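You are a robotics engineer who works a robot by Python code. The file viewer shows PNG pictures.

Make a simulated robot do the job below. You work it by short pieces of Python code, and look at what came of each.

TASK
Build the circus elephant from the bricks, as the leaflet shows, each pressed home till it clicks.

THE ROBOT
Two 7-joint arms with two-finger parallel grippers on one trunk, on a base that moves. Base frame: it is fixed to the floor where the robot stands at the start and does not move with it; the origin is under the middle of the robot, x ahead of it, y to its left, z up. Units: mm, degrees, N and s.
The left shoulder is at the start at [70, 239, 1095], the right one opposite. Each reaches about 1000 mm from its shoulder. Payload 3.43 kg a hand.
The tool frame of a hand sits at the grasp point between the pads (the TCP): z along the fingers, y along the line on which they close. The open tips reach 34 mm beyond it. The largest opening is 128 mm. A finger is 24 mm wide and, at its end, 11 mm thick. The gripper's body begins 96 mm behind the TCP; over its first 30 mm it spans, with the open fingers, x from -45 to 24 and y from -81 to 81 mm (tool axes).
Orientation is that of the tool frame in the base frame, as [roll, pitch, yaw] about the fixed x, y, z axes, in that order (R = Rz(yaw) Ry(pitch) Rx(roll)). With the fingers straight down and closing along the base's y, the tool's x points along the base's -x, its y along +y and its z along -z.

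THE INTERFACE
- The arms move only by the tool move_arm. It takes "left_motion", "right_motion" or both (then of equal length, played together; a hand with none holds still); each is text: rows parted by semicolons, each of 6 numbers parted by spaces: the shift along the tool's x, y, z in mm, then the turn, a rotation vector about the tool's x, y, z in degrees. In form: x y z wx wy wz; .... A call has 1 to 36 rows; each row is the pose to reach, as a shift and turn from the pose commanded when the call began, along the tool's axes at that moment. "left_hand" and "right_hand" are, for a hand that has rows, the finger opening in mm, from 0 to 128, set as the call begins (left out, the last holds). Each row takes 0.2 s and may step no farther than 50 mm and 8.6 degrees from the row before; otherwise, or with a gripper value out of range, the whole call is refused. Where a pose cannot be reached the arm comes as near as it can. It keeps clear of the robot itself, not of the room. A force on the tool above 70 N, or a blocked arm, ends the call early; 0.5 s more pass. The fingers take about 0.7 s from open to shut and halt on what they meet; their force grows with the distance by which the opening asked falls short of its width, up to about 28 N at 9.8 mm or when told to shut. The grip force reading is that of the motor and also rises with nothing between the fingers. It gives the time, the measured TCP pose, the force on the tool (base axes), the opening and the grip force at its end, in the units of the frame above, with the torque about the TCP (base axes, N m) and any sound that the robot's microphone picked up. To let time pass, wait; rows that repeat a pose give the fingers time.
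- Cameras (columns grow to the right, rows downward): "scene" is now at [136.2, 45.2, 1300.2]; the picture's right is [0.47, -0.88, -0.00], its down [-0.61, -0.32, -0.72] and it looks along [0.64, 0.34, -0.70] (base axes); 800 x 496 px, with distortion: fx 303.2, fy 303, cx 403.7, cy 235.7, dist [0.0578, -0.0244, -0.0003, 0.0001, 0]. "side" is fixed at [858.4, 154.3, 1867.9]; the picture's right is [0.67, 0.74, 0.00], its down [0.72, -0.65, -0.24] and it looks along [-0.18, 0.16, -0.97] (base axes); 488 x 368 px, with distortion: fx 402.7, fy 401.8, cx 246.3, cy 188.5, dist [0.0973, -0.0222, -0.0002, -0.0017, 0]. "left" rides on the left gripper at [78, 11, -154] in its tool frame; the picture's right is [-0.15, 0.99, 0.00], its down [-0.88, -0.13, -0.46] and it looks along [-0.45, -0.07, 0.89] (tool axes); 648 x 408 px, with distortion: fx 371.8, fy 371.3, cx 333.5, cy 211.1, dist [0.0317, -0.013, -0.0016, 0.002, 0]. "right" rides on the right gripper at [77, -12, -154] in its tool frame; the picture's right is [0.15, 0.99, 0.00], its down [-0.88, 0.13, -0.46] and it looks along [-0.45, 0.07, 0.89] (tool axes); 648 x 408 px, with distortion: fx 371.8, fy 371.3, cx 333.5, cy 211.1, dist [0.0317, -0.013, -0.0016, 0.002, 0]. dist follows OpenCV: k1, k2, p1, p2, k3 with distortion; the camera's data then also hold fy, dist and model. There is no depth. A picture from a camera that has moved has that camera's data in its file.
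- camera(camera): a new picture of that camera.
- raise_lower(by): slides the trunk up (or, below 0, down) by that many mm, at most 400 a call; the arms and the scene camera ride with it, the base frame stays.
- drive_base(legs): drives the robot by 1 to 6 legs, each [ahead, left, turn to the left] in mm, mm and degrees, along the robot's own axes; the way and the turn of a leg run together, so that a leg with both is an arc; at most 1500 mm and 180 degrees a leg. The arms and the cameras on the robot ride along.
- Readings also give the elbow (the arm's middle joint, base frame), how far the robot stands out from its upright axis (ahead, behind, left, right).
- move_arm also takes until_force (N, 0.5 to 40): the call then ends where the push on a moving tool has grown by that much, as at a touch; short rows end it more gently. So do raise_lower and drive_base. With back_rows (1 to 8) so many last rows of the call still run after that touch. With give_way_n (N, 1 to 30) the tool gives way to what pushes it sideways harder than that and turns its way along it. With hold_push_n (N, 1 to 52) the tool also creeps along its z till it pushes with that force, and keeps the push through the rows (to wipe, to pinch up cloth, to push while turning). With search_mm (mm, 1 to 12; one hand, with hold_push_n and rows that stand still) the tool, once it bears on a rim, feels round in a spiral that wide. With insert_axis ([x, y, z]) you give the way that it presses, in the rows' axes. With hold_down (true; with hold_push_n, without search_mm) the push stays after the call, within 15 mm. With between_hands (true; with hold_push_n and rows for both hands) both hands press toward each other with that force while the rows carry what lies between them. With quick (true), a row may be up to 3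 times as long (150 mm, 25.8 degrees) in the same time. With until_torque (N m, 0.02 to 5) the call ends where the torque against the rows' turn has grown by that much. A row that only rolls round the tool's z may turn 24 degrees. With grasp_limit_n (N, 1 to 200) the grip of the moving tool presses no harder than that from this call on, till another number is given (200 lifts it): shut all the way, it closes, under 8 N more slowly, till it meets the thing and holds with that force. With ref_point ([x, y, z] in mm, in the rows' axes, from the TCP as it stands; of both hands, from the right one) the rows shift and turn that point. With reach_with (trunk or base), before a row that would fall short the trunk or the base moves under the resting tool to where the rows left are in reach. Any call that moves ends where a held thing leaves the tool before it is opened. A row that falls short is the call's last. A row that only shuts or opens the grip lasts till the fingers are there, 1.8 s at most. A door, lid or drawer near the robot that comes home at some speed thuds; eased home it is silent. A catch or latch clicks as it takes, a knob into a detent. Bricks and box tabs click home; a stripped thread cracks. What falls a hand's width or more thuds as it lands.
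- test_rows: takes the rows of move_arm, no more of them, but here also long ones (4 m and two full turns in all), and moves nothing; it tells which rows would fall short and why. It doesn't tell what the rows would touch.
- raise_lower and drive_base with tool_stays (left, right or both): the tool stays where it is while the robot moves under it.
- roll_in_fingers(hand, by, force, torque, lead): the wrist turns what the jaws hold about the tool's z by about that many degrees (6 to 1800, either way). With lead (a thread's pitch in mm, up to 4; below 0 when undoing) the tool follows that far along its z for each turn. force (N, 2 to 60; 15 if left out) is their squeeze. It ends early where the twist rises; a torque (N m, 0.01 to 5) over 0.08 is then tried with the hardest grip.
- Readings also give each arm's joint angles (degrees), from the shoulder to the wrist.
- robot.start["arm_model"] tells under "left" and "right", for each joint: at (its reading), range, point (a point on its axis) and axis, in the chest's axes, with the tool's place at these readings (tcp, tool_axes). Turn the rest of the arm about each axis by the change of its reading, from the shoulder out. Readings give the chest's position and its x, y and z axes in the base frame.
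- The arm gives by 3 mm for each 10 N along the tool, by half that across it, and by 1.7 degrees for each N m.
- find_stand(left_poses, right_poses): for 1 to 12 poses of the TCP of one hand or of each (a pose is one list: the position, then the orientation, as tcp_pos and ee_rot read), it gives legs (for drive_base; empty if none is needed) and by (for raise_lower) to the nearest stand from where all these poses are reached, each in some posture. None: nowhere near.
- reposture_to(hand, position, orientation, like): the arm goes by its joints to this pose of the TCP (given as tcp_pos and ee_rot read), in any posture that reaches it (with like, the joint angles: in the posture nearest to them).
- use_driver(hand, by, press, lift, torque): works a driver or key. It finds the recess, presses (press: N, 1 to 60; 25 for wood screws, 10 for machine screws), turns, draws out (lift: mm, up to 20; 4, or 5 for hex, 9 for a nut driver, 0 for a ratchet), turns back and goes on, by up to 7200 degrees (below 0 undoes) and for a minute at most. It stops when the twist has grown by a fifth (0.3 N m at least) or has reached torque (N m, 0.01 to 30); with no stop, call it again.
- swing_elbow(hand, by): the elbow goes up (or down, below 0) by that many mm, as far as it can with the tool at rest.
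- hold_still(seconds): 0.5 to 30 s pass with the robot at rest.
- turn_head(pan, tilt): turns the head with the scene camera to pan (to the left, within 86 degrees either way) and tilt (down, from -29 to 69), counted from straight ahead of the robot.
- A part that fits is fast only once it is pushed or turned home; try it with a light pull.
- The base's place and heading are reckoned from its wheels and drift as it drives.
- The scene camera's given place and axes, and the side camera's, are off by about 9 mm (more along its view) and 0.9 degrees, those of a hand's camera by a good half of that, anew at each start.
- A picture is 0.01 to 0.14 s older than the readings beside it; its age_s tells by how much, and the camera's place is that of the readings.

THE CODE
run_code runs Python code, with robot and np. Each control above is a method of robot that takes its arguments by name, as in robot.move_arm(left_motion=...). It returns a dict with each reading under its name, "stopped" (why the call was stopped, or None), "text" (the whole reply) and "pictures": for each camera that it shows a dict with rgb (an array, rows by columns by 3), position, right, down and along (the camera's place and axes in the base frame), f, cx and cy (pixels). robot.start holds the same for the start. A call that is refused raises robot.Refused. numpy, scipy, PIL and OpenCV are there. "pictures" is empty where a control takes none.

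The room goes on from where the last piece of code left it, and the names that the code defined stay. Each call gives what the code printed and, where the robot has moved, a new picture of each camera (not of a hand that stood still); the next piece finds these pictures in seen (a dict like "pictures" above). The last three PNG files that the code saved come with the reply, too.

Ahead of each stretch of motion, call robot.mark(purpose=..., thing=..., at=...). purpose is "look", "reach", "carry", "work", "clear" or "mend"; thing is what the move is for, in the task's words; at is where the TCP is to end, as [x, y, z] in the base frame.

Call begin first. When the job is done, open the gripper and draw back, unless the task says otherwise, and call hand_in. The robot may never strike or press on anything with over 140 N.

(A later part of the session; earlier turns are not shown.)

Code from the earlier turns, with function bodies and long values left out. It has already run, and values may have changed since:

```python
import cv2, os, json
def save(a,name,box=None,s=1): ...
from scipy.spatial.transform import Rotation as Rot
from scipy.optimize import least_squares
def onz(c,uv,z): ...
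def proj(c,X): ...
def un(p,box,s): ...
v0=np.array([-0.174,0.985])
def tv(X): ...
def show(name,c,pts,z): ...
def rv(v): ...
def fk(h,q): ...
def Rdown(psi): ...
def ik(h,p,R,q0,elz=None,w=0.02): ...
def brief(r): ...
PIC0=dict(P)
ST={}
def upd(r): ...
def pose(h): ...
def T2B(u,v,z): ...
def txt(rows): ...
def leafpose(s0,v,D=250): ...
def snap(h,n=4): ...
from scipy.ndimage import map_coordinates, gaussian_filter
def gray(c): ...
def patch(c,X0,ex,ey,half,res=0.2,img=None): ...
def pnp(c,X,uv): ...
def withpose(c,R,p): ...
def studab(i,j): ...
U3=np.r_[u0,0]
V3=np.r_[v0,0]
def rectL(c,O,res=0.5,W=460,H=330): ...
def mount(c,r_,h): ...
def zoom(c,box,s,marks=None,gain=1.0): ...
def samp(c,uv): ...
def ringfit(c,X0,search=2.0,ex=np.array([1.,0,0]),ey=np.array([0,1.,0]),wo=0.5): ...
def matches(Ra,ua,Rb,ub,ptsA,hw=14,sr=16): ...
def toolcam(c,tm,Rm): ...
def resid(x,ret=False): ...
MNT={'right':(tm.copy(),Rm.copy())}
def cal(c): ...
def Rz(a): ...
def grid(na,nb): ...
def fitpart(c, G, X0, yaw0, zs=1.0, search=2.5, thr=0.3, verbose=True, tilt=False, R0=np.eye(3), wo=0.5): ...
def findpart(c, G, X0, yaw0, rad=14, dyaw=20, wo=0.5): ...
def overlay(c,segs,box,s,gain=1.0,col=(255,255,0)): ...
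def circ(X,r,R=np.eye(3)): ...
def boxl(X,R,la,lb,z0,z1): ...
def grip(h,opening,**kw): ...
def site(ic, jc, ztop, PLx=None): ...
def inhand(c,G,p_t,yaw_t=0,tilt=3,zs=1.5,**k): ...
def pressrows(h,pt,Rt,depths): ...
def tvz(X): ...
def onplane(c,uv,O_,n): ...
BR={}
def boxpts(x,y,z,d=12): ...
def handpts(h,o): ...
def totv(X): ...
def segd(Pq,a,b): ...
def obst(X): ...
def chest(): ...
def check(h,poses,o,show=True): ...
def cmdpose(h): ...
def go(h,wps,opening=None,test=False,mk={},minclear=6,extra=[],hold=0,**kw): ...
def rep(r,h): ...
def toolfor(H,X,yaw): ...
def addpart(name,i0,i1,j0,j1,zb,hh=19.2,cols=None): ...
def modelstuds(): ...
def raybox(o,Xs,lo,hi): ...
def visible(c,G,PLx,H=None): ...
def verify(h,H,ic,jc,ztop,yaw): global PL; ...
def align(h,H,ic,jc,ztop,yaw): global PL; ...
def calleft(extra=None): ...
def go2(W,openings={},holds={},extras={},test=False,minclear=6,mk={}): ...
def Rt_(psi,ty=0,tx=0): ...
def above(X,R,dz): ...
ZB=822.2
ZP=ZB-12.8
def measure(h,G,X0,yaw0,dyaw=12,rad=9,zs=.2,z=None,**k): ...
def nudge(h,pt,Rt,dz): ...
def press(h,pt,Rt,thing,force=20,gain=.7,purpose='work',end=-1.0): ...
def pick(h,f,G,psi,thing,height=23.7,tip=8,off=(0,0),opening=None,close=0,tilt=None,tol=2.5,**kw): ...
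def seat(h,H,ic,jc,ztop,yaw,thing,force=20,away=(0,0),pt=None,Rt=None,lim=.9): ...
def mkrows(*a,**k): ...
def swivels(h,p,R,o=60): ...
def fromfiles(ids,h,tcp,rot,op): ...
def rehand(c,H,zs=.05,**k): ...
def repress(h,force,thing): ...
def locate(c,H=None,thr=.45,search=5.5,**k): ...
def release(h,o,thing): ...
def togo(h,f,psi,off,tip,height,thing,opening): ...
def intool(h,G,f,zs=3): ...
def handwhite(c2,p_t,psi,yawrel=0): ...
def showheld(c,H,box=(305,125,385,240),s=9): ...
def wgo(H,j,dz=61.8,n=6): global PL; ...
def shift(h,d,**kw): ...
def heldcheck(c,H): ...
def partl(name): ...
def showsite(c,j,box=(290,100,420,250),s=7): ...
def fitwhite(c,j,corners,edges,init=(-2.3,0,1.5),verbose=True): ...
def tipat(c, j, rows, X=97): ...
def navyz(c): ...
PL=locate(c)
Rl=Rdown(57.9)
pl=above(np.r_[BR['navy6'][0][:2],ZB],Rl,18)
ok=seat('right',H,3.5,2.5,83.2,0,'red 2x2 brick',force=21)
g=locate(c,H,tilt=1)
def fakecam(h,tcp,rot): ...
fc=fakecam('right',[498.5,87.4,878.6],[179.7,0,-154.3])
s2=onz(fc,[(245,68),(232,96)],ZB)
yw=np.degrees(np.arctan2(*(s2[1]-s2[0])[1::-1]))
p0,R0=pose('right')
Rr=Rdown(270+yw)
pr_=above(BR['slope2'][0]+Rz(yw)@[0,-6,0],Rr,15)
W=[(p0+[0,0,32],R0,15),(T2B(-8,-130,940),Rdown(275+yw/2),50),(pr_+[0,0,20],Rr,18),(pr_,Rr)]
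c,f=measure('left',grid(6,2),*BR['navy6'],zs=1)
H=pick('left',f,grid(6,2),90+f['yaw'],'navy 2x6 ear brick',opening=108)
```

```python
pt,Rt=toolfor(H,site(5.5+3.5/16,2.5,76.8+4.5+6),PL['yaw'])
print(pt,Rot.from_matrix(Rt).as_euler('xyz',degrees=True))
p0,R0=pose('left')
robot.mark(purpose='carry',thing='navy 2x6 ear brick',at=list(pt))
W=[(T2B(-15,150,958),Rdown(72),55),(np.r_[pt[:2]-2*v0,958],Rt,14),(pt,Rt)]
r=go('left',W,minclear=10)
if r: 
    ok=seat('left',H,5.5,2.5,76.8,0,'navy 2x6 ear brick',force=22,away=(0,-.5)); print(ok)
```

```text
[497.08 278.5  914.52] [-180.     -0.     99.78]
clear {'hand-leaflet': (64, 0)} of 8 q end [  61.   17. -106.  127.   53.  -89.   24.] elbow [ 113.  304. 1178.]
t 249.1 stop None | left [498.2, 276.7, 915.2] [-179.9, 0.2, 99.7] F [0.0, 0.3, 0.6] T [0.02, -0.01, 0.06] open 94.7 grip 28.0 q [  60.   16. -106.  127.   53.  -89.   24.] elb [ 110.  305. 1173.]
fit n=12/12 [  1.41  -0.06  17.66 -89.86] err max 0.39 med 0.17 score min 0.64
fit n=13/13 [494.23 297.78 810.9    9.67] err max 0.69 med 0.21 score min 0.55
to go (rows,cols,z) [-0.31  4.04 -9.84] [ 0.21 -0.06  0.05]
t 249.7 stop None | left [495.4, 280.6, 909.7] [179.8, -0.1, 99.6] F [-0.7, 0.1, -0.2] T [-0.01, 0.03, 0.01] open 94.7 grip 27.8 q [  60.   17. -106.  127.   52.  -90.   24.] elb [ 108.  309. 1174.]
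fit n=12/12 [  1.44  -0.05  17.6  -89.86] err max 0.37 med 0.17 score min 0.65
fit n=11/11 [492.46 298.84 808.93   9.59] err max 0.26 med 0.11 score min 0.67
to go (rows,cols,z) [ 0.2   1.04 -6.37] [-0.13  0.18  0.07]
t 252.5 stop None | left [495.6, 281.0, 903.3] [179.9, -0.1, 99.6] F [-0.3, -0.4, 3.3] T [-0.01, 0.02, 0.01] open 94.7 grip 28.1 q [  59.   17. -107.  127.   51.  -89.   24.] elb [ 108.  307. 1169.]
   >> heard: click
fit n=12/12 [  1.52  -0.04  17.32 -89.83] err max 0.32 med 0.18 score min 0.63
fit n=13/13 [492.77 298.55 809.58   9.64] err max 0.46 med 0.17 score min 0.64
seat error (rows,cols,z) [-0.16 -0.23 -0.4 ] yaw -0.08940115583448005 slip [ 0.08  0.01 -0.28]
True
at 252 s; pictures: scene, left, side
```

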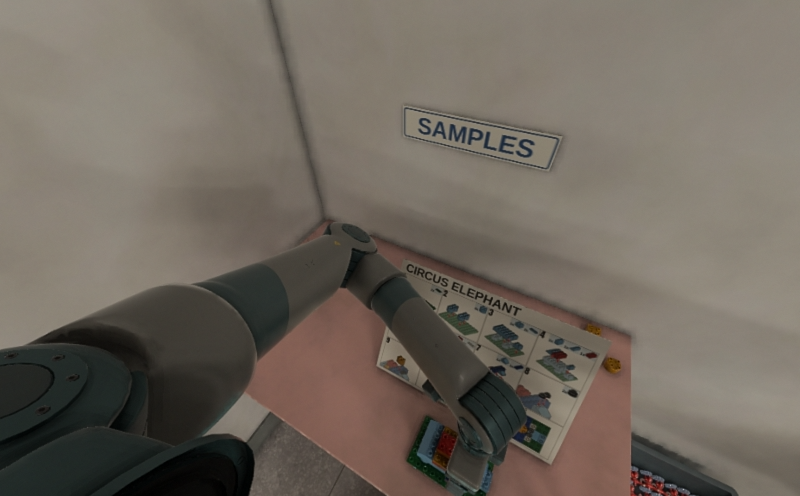

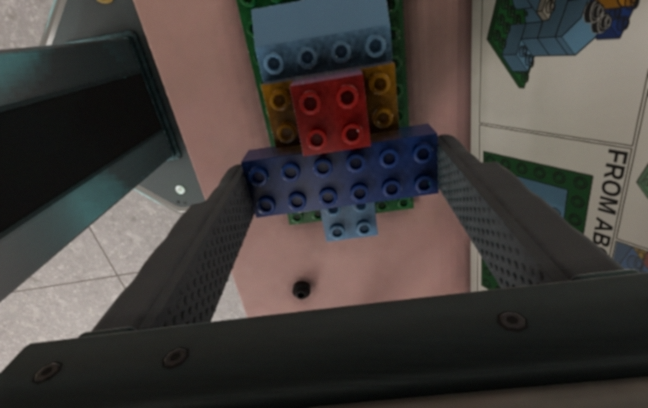

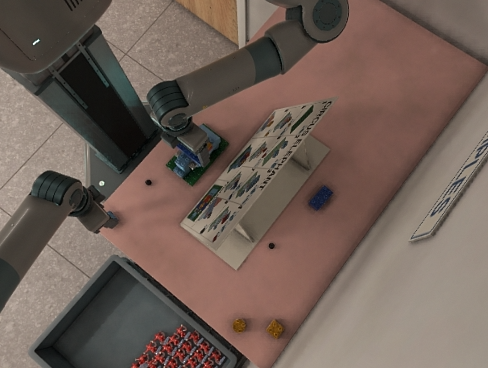

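```python
addpart('navy6',5,6,0,5,57.6)
release('left',108,'navy 2x6 ear brick')
p0,R0=pose('left'); pk=T2B(30,330,1000)
robot.mark(purpose='clear',thing='navy 2x6 ear brick',at=list(pk))
r=go('left',[(p0+[0,0,62],R0,28),(pk,R0)])
c,f=measure('right',grid(2,1),*BR['slope2'],zs=.3)
H=pick('right',f,grid(2,1),270+f['yaw'],'light-blue 2x2 slope brick',off=(0,-6),tip=7)
if H:
    H['pad']=[0,16,0]
    pt,Rt=toolfor(H,site(7+3.5/16,2.5,76.8+4.5+6),PL['yaw'])
    print(pt,Rot.from_matrix(Rt).as_euler('xyz',degrees=True))
    p0,R0=pose('right')
    robot.mark(purpose='carry',thing='light-blue 2x2 slope brick',at=list(pt))
    W=[(p0+[0,0,40]+6*U3,R0,20),(T2B(-15,-150,925),Rt,45),(pt+[0,0,20]-8*V3,Rt,16),(pt,Rt)]
    r=go('right',W,minclear=10)
    if r: pt,Rt=align('right',H,7,2.5,76.8,0)
```

```text
t 253.2 stop None | left [495.5, 281.1, 903.6] [179.9, -0.2, 99.7] F [0.1, -0.4, -0.4] T [-0.04, 0.05, 0.03] open 108.7 grip 0.0 q [  59.   17. -106.  126.   51.  -89.   24.] elb [ 108.  307. 1169.]
clear {'hand-leaflet': (67, 0), 'arm-wall': (51, 9), 'elbow-wall': (31, 9)} of 10 q end [  75.   75. -106.  139.   63.  -74.  -22.] elbow [-116.  614. 1346.]
t 256.1 stop None | left [470.9, 622.8, 1000.3] [179.8, -0.1, 99.7] F [0.4, -0.2, 0.3] T [0.0, -0.04, 0.01] open 108.7 grip 0.1 q [  74.   75. -105.  140.   63.  -74.  -22.] elb [-117.  616. 1345.]
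fit n=2/2 [482.7   16.35 822.26   2.77] err max 0.06 med 0.06 score min 0.82
clear {} of 3 q end [  62.   47. -131.  135. -152.   68. -154.] elbow [  18. -565. 1228.]
t 257.1 stop None | right [484.6, 10.8, 839.3] [-180.0, -0.4, -87.3] F [-0.2, -0.1, 0.1] T [-0.02, 0.01, 0.05] open 45.3 grip 0.1 q [  62.   47. -131.  135. -152.   69. -154.] elb [  20. -565. 1225.]
fit n=2/2 [484.    16.92 822.23   3.12] err max 0.12 med 0.12 score min 0.79
offset before closing [-0.27  0.31 -0.27]
t 258.1 stop None | right [484.6, 10.8, 839.0] [-180.0, -0.4, -87.3] F [0.5, 0.2, 1.9] T [-0.02, -0.03, 0.02] open 30.5 grip 28.1 q [  62.   47. -131.  135. -152.   69. -154.] elb [  20. -565. 1225.]
fit n=2/2 [  -6.36    0.33   17.04 -270.63] err max 0.17 med 0.16 score min 0.71
[501.48 249.58 913.78] [180.    -0.4  -79.79]
clear {} of 8 q end [  69.   13. -116.  127. -124.   80. -149.] elbow [ 146. -333. 1227.]
t 260.2 stop None | right [502.0, 247.8, 914.5] [-180.0, 0.0, -79.5] F [-0.3, 0.2, 0.2] T [0.02, 0.01, 0.0] open 30.5 grip 28.0 q [  69.   14. -116.  128. -126.   80. -148.] elb [ 148. -339. 1224.]
fit n=2/2 [  -6.36    0.3    17.04 -270.4 ] err max 0.20 med 0.20 score min 0.78
fit n=20/20 [494.61 298.15 810.42   9.7 ] err max 0.40 med 0.21 score min 0.72
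to go (rows,cols,z) [  1.54   4.64 -10.19] [-0.39 -0.07 -0.47]
at 260 s; pictures: scene, right, left, side
```

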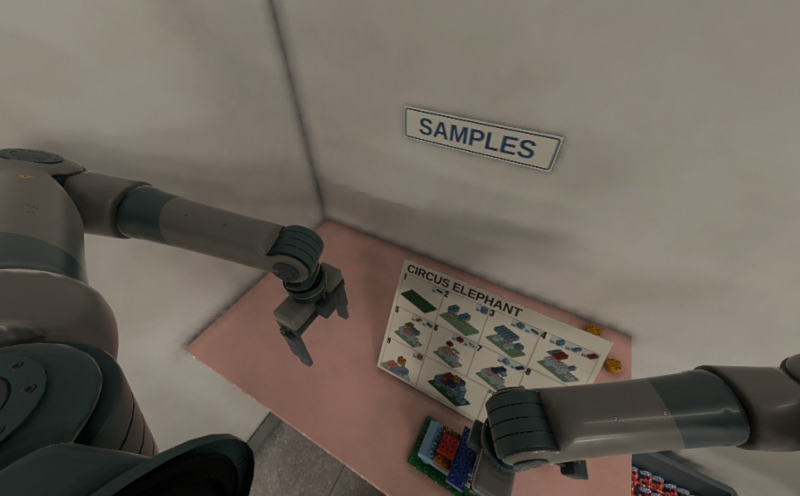

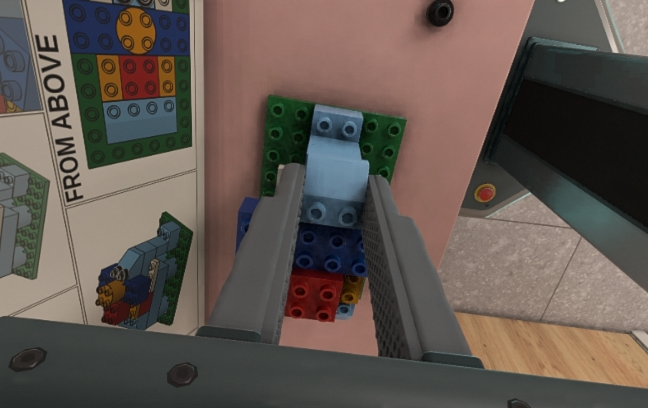

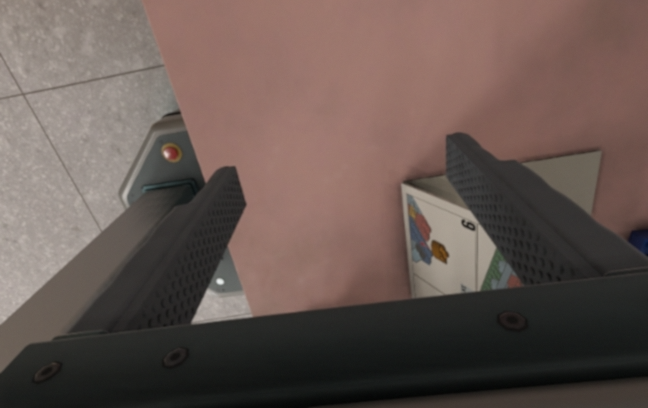

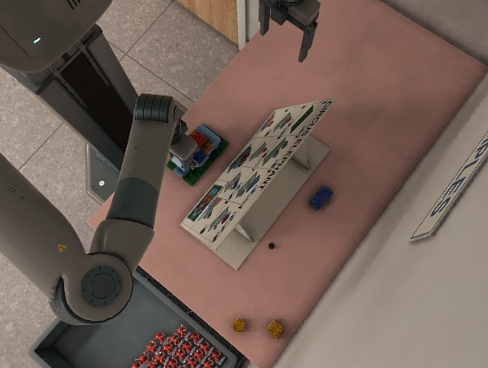

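```python
ok=seat('right',H,7,2.5,76.8,0,'light-blue 2x2 slope brick',force=21,away=(0,-.5),pt=pt,Rt=Rt); print(ok)
```

```text
t 261.0 stop None | right [502.0, 252.0, 910.3] [-179.8, -0.4, -80.0] F [0.1, 0.3, -0.4] T [0.01, -0.02, 0.01] open 30.5 grip 27.8 q [  69.   13. -116.  127. -126.   81. -148.] elb [ 144. -332. 1222.]
fit n=2/2 [  -6.36    0.3    17.05 -270.4 ] err max 0.20 med 0.20 score min 0.77
fit n=22/22 [493.97 297.76 810.     9.72] err max 0.50 med 0.19 score min 0.63
to go (rows,cols,z) [ 0.15  0.22 -6.41] [-0.03  0.2   0.05]
t 264.3 stop None | right [501.7, 251.7, 901.9] [179.7, -0.7, -80.0] F [-0.5, 0.3, -0.3] T [0.03, -0.07, -0.01] open 30.5 grip 28.0 q [  68.   13. -116.  126. -126.   80. -148.] elb [ 142. -334. 1222.]
   >> heard: click
fit n=2/2 [  -6.86    0.37   18.05 -270.43] err max 0.11 med 0.11 score min 0.82
fit n=23/23 [493.69 296.17 809.25   9.72] err max 0.54 med 0.25 score min 0.71
seat error (rows,cols,z) [-0.11  1.45 -2.28] yaw -0.08013621090873357 slip [-0.49  0.07  1.  ]
True
at 264 s; pictures: scene, right, side
```

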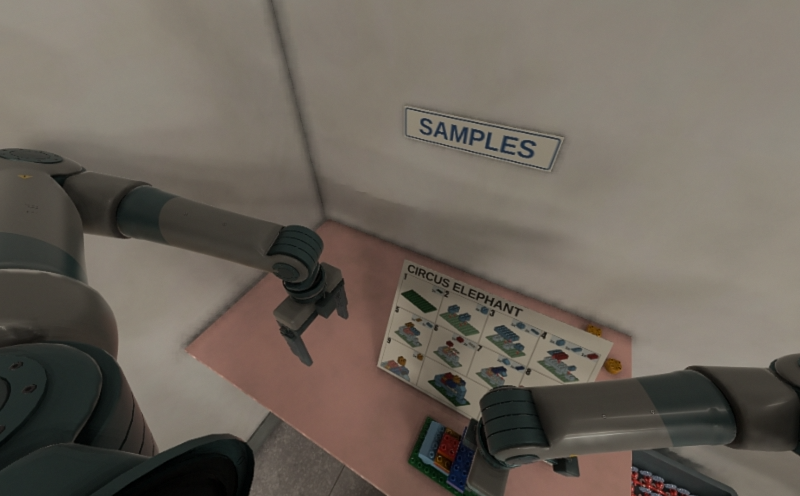

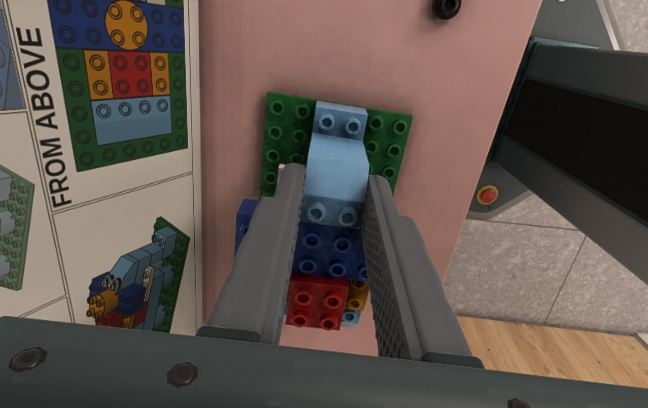

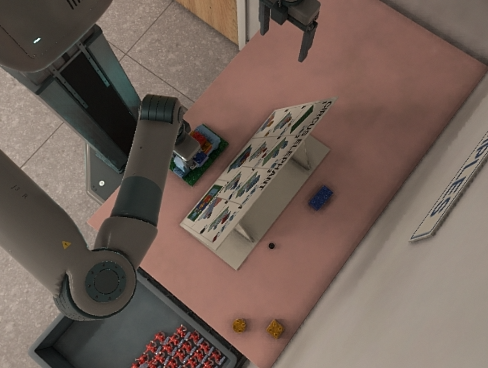

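```python
addpart('slope2',7,8,2,3,57.6,cols=[7])
release('right',42,'light-blue 2x2 slope brick')
p0,R0=pose('right'); Rr=Rdown(195); pr_=above(BR['black_f'][0],Rr,16)
robot.mark(purpose='reach',thing='first black round eye plate',at=list(pr_))
W=[(p0+[0,0,26]-4*V3,Rdown(277),12),(T2B(-35,-130,925),Rdown(228),30),(pr_,Rr)]
r=go('right',W,extra=[(pr_-[0,0,22],Rr)])
c=cal(snap('right',6)); PL=locate(c)
save(zoom(c,(280,120,390,230),8,gain=2.0),'a.png')
```

```text
t 264.9 stop None | right [501.8, 252.9, 903.2] [179.7, -0.8, -80.0] F [0.7, 0.3, 0.2] T [0.02, 0.01, 0.05] open 41.4 grip 0.1 q [  68.   13. -116.  126. -125.   80. -149.] elb [ 141. -333. 1221.]
clear {} of 14 q end [  44.   32. -106.  130. -145.   88.  -80.] elbow [  15. -466. 1112.]
t 268.3 stop None | right [467.2, 145.0, 858.3] [179.7, 0.3, -165.0] F [0.2, 0.5, -0.1] T [-0.03, 0.0, 0.0] open 41.4 grip 0.2 q [  46.   32. -106.  134. -144.   90.  -78.] elb [  23. -466. 1123.]
fit n=14/14 [493.81 296.92 809.48   9.78] err max 0.38 med 0.11 score min 0.58
at 268 s; pictures: scene, right, side, a.png
```

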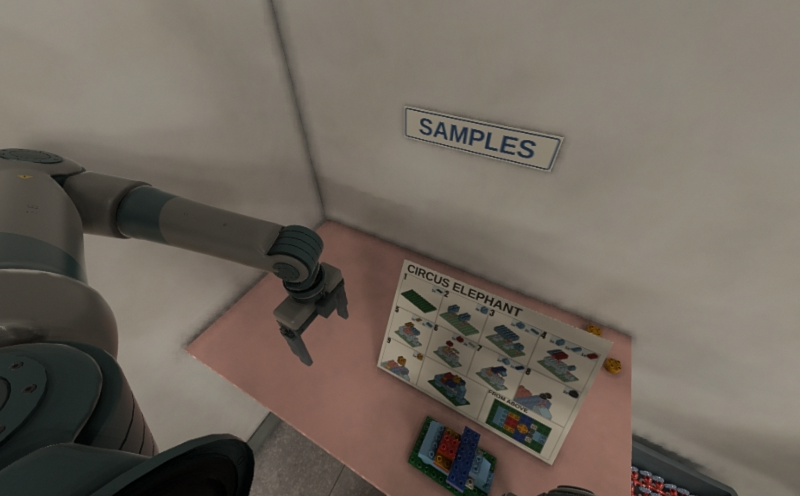

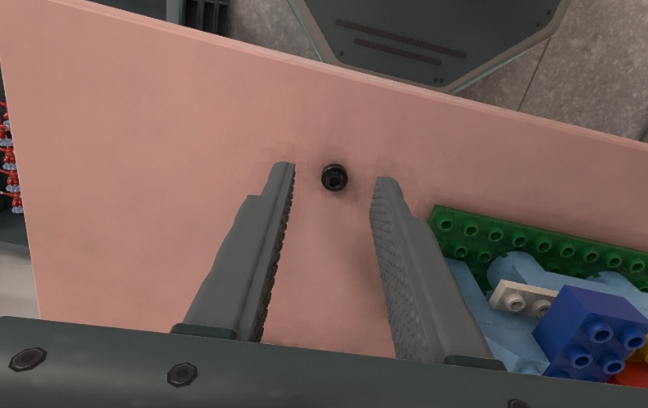

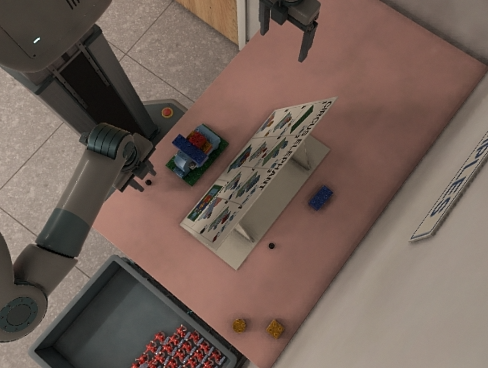

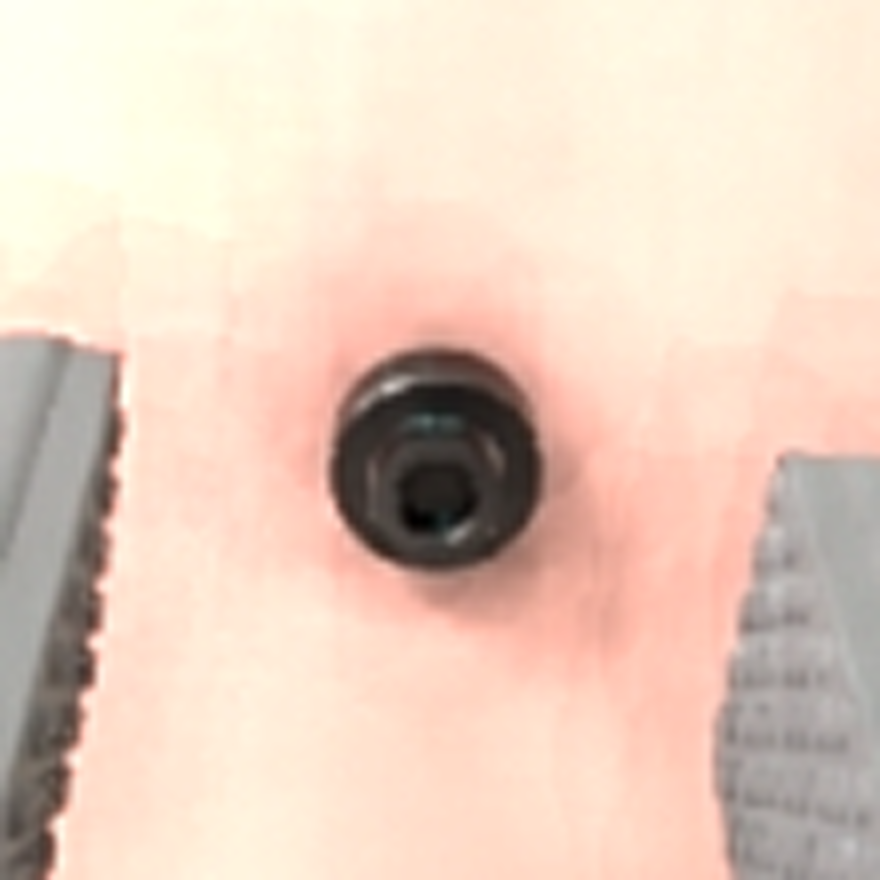

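```python
def eyefit(c,X,angs=None,rad=7.8,fity=True,verbose=True):
    # X: stud-top centre (z kept); outline = base rim (near side) and top rim (far side)
    X=np.array(X,float); red=gaussian_filter(c['rgb'][...,0].astype(float),.4)
    d=X-c['position']; a0=np.arctan2(d[1],d[0])
    A=np.radians(np.r_[np.arange(-70,71,10),np.arange(125,236,10)] if angs is None else angs)
    def pts(x):
        zz=np.where(np.cos(A)>0,-4.5,-10.9)
        return X+np.r_[x[:2],0]+np.c_[(rad+x[2])*np.cos(A+a0),(rad+x[2])*np.sin(A+a0),zz]
    x=np.zeros(3)
    for it,sr in enumerate((5,2.5,1.5)):
        uv=proj(c,pts(x)); n=proj(c,pts(x+[0,0,.1]))-uv; n/=np.linalg.norm(n,axis=1)[:,None]
        t=np.arange(-sr-1,sr+1.01,.1); E=[]
        for p,m in zip(uv,n):
            q=p+t[:,None]*m; v=map_coordinates(red,[q[:,1],q[:,0]],order=3); g=np.gradient(v)[10:-10]; E.append(p+t[10+g.argmax()]*m)
        E=np.array(E)
        s=least_squares(lambda y: np.r_[((proj(c,pts(y))-E)*n).sum(1)/.2,y[2]/.3,y[:2]/20],x,loss='soft_l1'); x=s.x
    if verbose: print('eye',X+np.r_[x[:2],0],'dr %.2f'%x[2],'res',np.abs(s.fun[:-3]*.2).mean().round(2))
    return X+np.r_[x[:2],0]
def eyelines(X): return [circ(X,2.87),circ(X,4.7),circ(X-[0,0,4.5],7.8),circ(X-[0,0,10.9],7.8)]
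Xe=eyefit(c,onz(c,(334,181.5),PL['p'][2]))
f={'p':Xe,'yaw':15}
r=togo('right',f,195,(0,0),8.7,10.9,'first black round eye plate',24)
c=cal(snap('right',6)); PL=locate(c); Xe=eyefit(c,np.r_[Xe[:2],PL['p'][2]]); print('in tool',c['R'].T@(Xe-c['tcp']))
save(overlay(c,eyelines(Xe),(280,130,390,240),8,gain=2),'a.png')
```

```text
eye [468.33 146.51 809.48] dr -0.23 res 0.1
clear {} of 3 q end [  45.   32. -106.  130. -145.   88.  -79.] elbow [  18. -466. 1115.]
t 269.3 stop None | right [468.9, 146.6, 841.3] [179.9, 0.1, -165.1] F [0.1, -0.2, -0.6] T [-0.03, 0.01, -0.03] open 23.6 grip 0.0 q [  45.   32. -106.  131. -145.   88.  -79.] elb [  14. -467. 1116.]
fit n=12/12 [494.97 297.46 808.03   9.9 ] err max 0.32 med 0.08 score min 0.51
eye [469.54 146.61 808.03] dr -0.23 res 0.14
in tool [-0.56 -0.22 33.27]
at 269 s; pictures: scene, right, side, a.png
```

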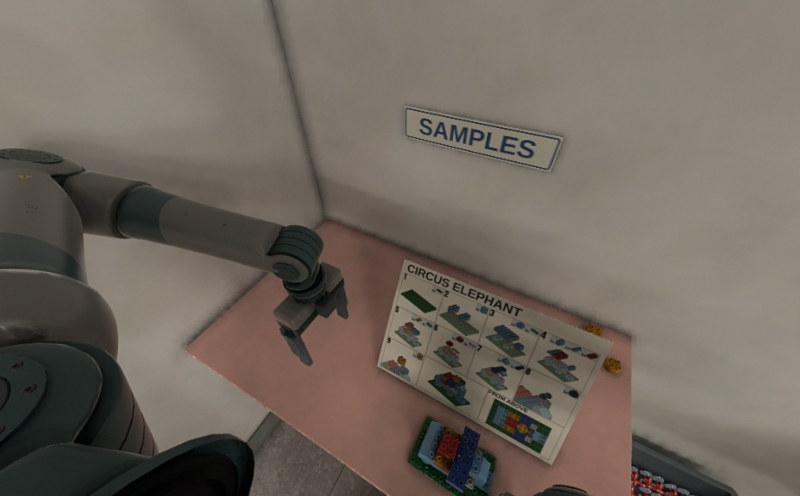

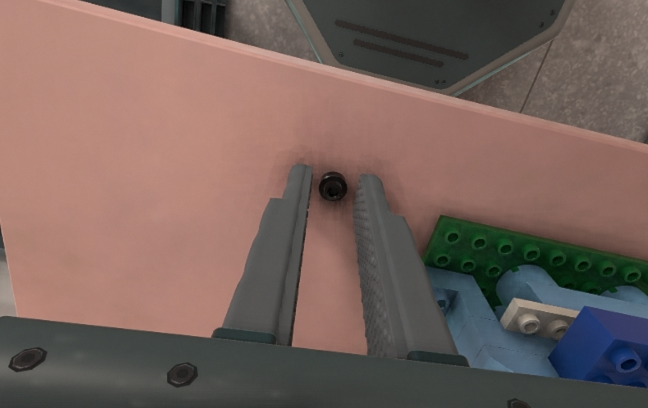

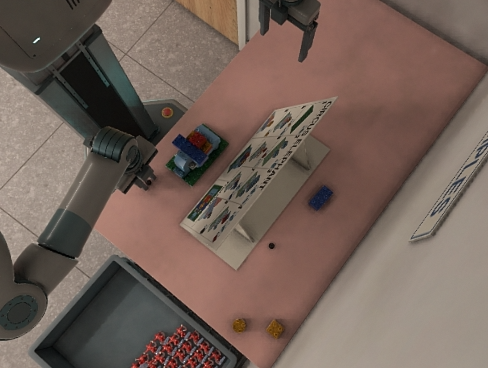

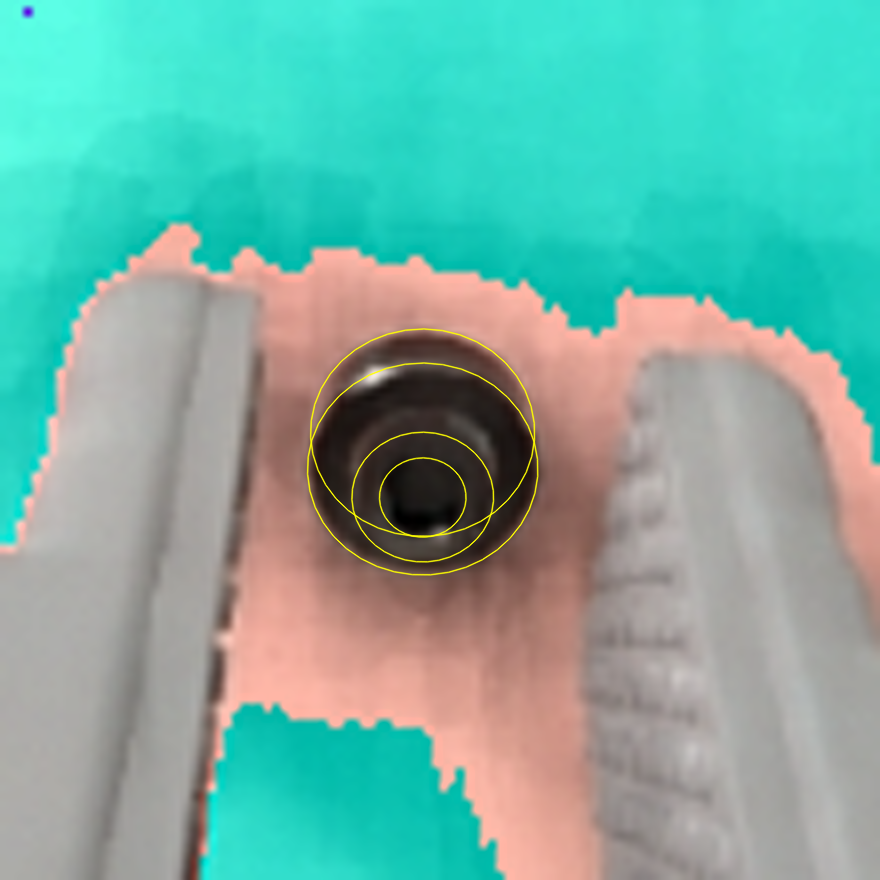

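```python
r=upd(robot.move_arm(right_motion='0 0 1.7 0 0 0')); rep(r,'right')
c=cal(snap('right',6)); PL=locate(c); Xe=eyefit(c,np.r_[Xe[:2],PL['p'][2]]); pe=c['R'].T@(Xe-c['tcp']); print('in tool',pe)
if 30.8<pe[2]<32.4:
    r=grip('right',0,grasp_limit_n=18)
    c2=cal(snap('right',6)); PL=locate(c2); X2=eyefit(c2,np.r_[Xe[:2],PL['p'][2]],angs=np.r_[-25:26:10,155:206:10]); print('in tool',c2['R'].T@(X2-c2['tcp']))
    save(np.hstack([overlay(c2,eyelines(X2),(295,145,375,225),10,gain=1.8),zoom(c2,(295,145,375,225),10,gain=1.8)]),'a.png')
```

```text
t 270.2 stop None | right [467.6, 147.0, 839.4] [179.9, 0.1, -165.1] F [1.2, 0.2, -0.6] T [-0.01, 0.03, 0.03] open 23.6 grip 0.1 q [  45.   32. -106.  131. -145.   88.  -79.] elb [  16. -465. 1113.]
fit n=12/12 [493.17 298.   807.97   9.92] err max 0.37 med 0.08 score min 0.51
eye [467.73 147.11 807.97] dr -0.25 res 0.11
in tool [-0.1   0.02 31.43]
t 271.3 stop None | right [467.9, 147.2, 839.4] [-180.0, -0.1, -165.1] F [0.0, 0.0, 2.1] T [-0.01, -0.02, 0.0] open 8.3 grip 19.1 q [  45.   32. -106.  131. -145.   88.  -79.] elb [  17. -465. 1114.]
fit n=14/14 [493.15 297.78 808.23   9.87] err max 0.43 med 0.12 score min 0.56
eye [467.75 147.12 808.23] dr -0.33 res 0.08
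in tool [ 0.11 -0.04 31.17]
at 271 s; pictures: scene, right, side, a.png
```

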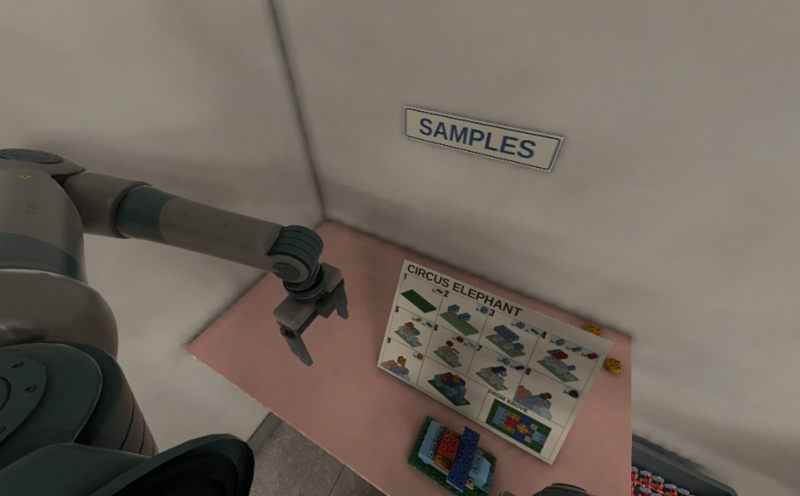

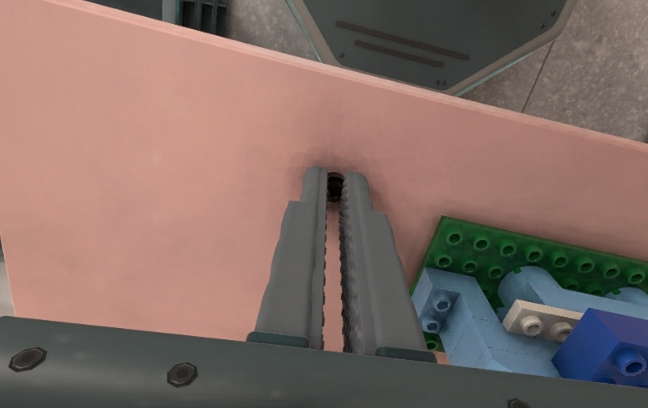

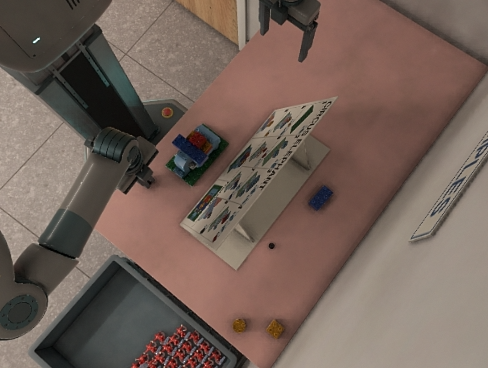

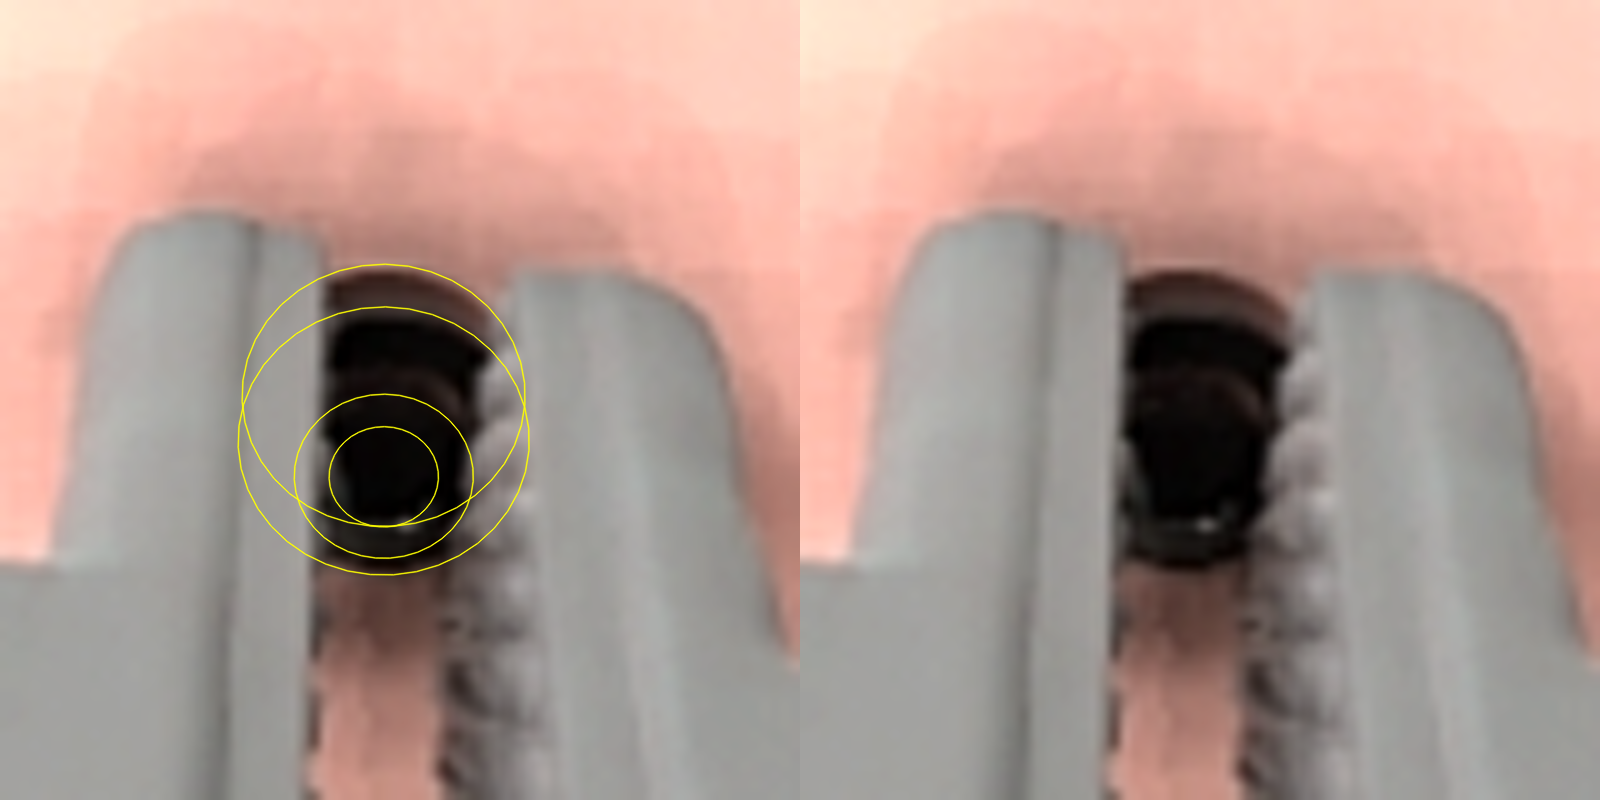

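```python
def heldeye(c2,pe):
    R0t=c2['R'].T@Rz(np.degrees(np.arctan2(c2['R'][1,0],c2['R'][0,0])))
    return {'p':np.array(pe,float),'yaw':0,'R':R0t,'R0':R0t,'G0':grid(1,1),'height':10.9}
H=heldeye(c2,[.05,-.03,31.3])
def ealign(H,j):
    global PL
    c=cal(snap('right',5)); PL=locate(c,H)
    pt,Rt=toolfor(H,site(7,j,83.2),PL['yaw']+180); print('to go',Rz(PL['yaw']).T@(pt-c['tcp']),Rot.from_matrix(Rt@c['R'].T).as_rotvec(degrees=True))
    return c,pt,Rt
pt,Rt=toolfor(H,site(7,3,83.2+4.5+5),PL['yaw']+180)
p0,R0=pose('right')
robot.mark(purpose='carry',thing='first black round eye plate',at=list(pt))
W=[(np.r_[p0[:2]+8*v0,pt[2]+16],R0,45),(pt+[0,0,16],Rt,12),(pt,Rt)]
r=go('right',W,minclear=10)
c,pt,Rt=ealign(H,3)
X=c['tcp']+c['R']@H['p']
save(np.hstack([overlay(c,eyelines(X)+[circ(site(7,j,76.8),4.7) for j in(2,3)],(290,115,390,235),8,gain=1.6),zoom(c,(290,115,390,235),8,gain=1.6)]),'a.png')
```

```text
clear {} of 6 q end [  53.   17.  -95.  127. -128.   99.  -71.] elbow [  88. -359. 1136.]
t 273.2 stop None | right [509.2, 260.2, 933.1] [-179.7, 0.1, -170.0] F [0.8, 0.2, 0.8] T [0.01, 0.0, 0.04] open 8.3 grip 19.7 q [  55.   17.  -97.  127. -127.   98.  -69.] elb [  96. -353. 1144.]
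fit n=23/23 [494.01 297.33 811.05   9.75] err max 0.47 med 0.09 score min 0.82
to go [-0.57 -0.8  -7.55] [ 0.26  0.25 -0.25]
at 273 s; pictures: scene, right, side, a.png
```

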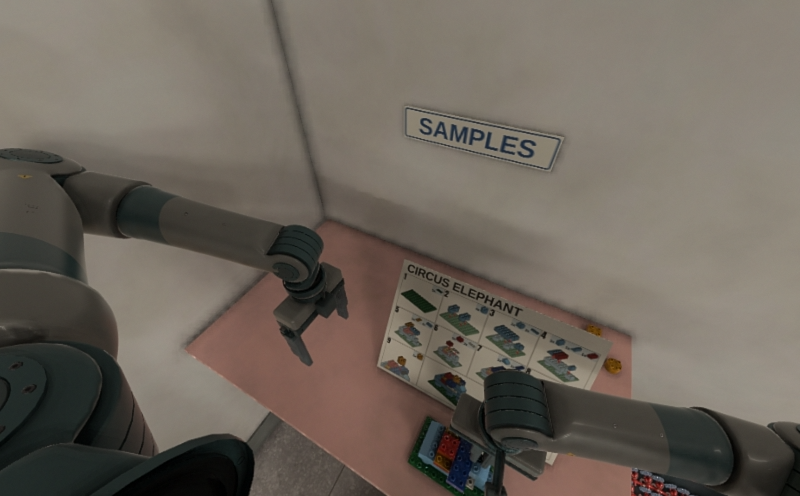

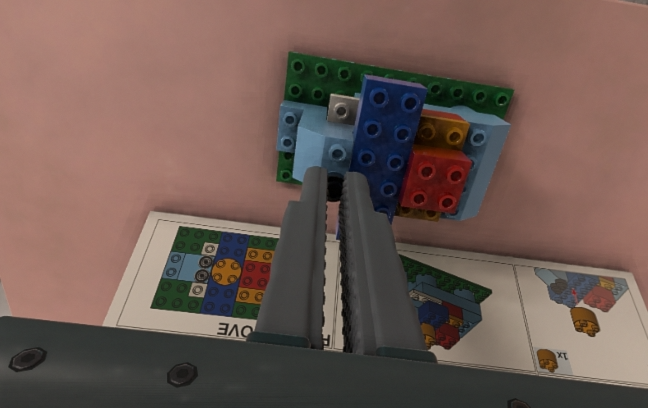

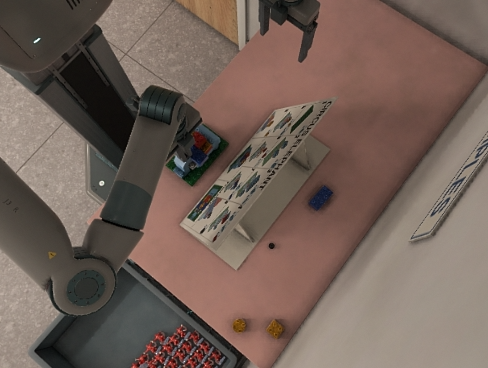

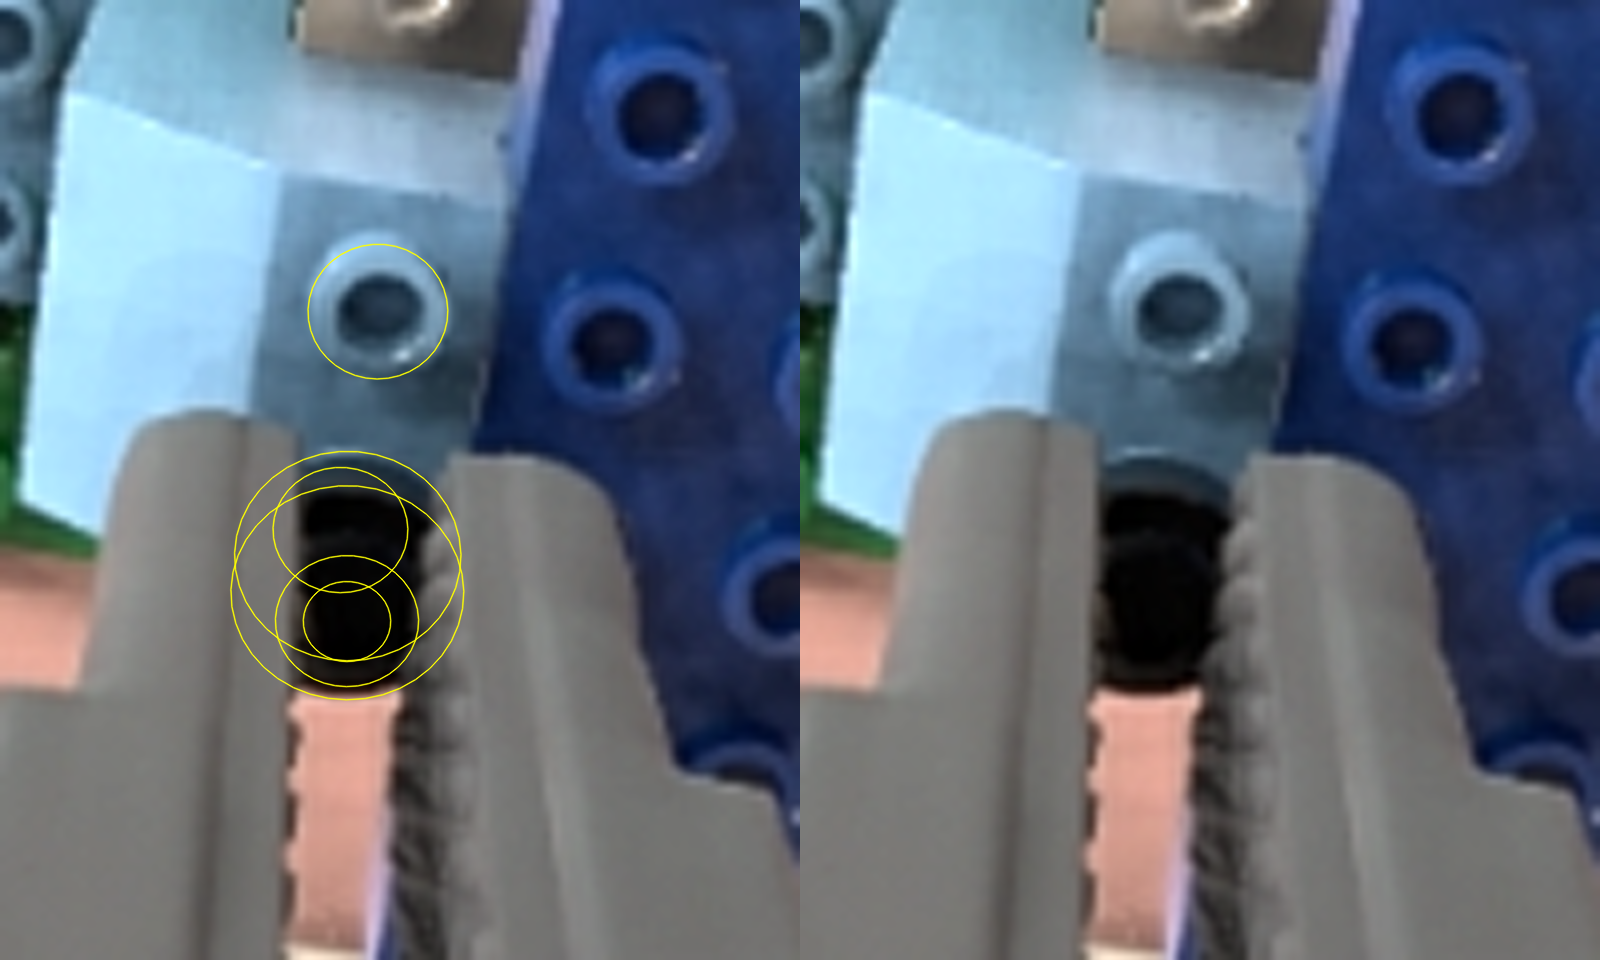

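```python
def eseat(H,j,pt,Rt,thing,away=(0,0)):
    aw=Rz(PL['yaw'])@np.r_[away,0]
    if np.linalg.norm((pt-pose('right')[0])[:2])>.6:
        robot.mark(purpose='carry',thing=thing,at=list(pt+[0,0,5.8]))
        nudge('right',pt+aw,Rt,5.8); c,pt,Rt=ealign(H,j)
    if np.linalg.norm((pt-pose('right')[0])[:2])>1.5: print('NOT PRESSED'); return
    r=press('right',pt+aw*.3,Rt,thing,force=10,end=-.6)
    c,pt,Rt=ealign(H,j); return 'click' in r['text']
print(eseat(H,3,pt,Rt,'first black round eye plate'))
```

```text
t 273.7 stop None | right [507.8, 258.9, 929.7] [179.8, -0.2, -170.4] F [0.1, -0.1, 0.0] T [-0.04, 0.03, 0.03] open 8.3 grip 19.8 q [  55.   17.  -97.  127. -127.   97.  -69.] elb [  95. -359. 1143.]
fit n=25/25 [492.62 296.71 809.02   9.84] err max 0.52 med 0.17 score min 0.70
to go [-0.39 -0.12 -6.18] [-0.18 -0.13  0.24]
t 275.9 stop stopped in row 9 (right hand): the force on the tool changed by as much as was asked; the commanded pose now lies on the row's line, as far along as the tool got | right [509.0, 258.6, 927.0] [179.8, -0.2, -170.4] F [-0.7, 0.8, 2.2] T [0.06, 0.01, 0.02] open 8.3 grip 20.0 q [  55.   17.  -97.  127. -127.   97.  -69.] elb [  93. -360. 1143.]
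   >> stopped in row 9 (right hand): the force on the tool changed by as much as was asked; the commanded pose now lies on the row's line, as far along as the tool got
fit n=26/26 [493.84 296.83 809.37   9.89] err max 0.56 med 0.17 score min 0.73
to go [-0.27  0.3  -3.13] [-0.18 -0.13  0.29]
False
at 276 s; pictures: scene, right, side
```

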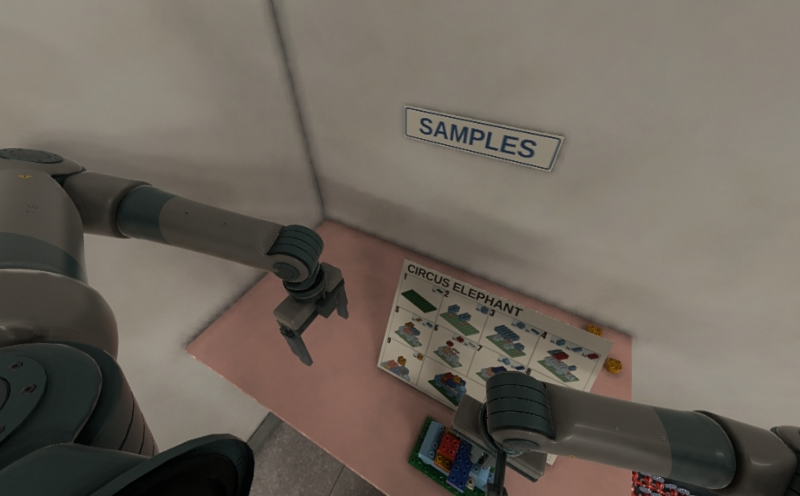

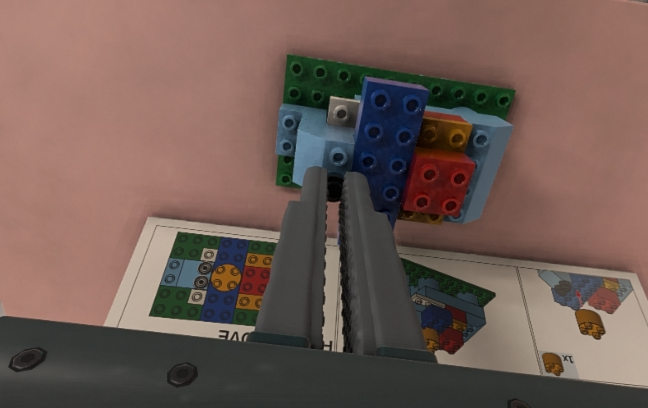

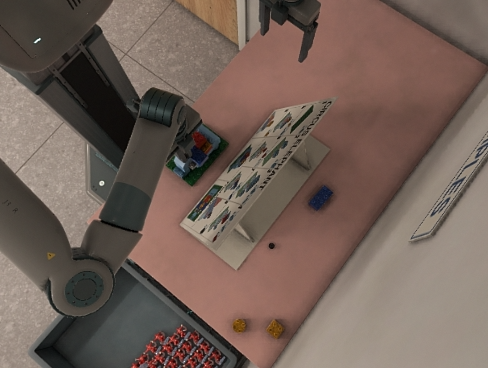

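```python
c=cal(snap('right',10)); PL=locate(c,H)
X=c['tcp']+c['R']@H['p']
def gam(c,box,s):
    a=(255*(c['rgb'][box[1]:box[3],box[0]:box[2]]/255.)**.5).astype(np.uint8); return cv2.resize(a,None,fx=s,fy=s,interpolation=cv2.INTER_CUBIC)
bx=(310,135,360,215)
save(np.hstack([overlay(c,eyelines(X)+[circ(site(7,j,76.8),4.7) for j in(2,3)],bx,12,gain=1.6),gam(c,bx,12),gam(c2,bx,12)]),'a.png')
print(np.c_[PL['G'],proj(c,PL['p']+PL['G']@PL['R'].T)-PL['uv']][PL['G'][:,2]>70])
print(ST['right_wrist_force'],ST['right_opening'])
```

```text
fit n=26/26 [493.84 296.83 809.37   9.89] err max 0.56 med 0.17 score min 0.72
[[ -8.    24.    83.2   -0.12  -0.12]
 [  8.    24.    83.2   -0.41  -0.17]
 [ -8.     8.    83.2   -0.14  -0.27]
 [  8.     8.    83.2   -0.33  -0.45]
 [-40.    -8.    76.8    0.02  -0.09]
 [-24.    -8.    76.8   -0.05  -0.17]
 [ -8.    -8.    76.8    0.03  -0.02]
 [  8.    -8.    76.8    0.02  -0.18]
 [-40.   -24.    76.8    0.1   -0.  ]
 [-24.   -24.    76.8    0.1    0.1 ]
 [ -8.   -24.    76.8   -0.04   0.15]
 [ -8.   -40.    76.8    0.07   0.05]]
[-0.7, 0.8, 2.2] 8.3
at 276 s; pictures: a.png
```

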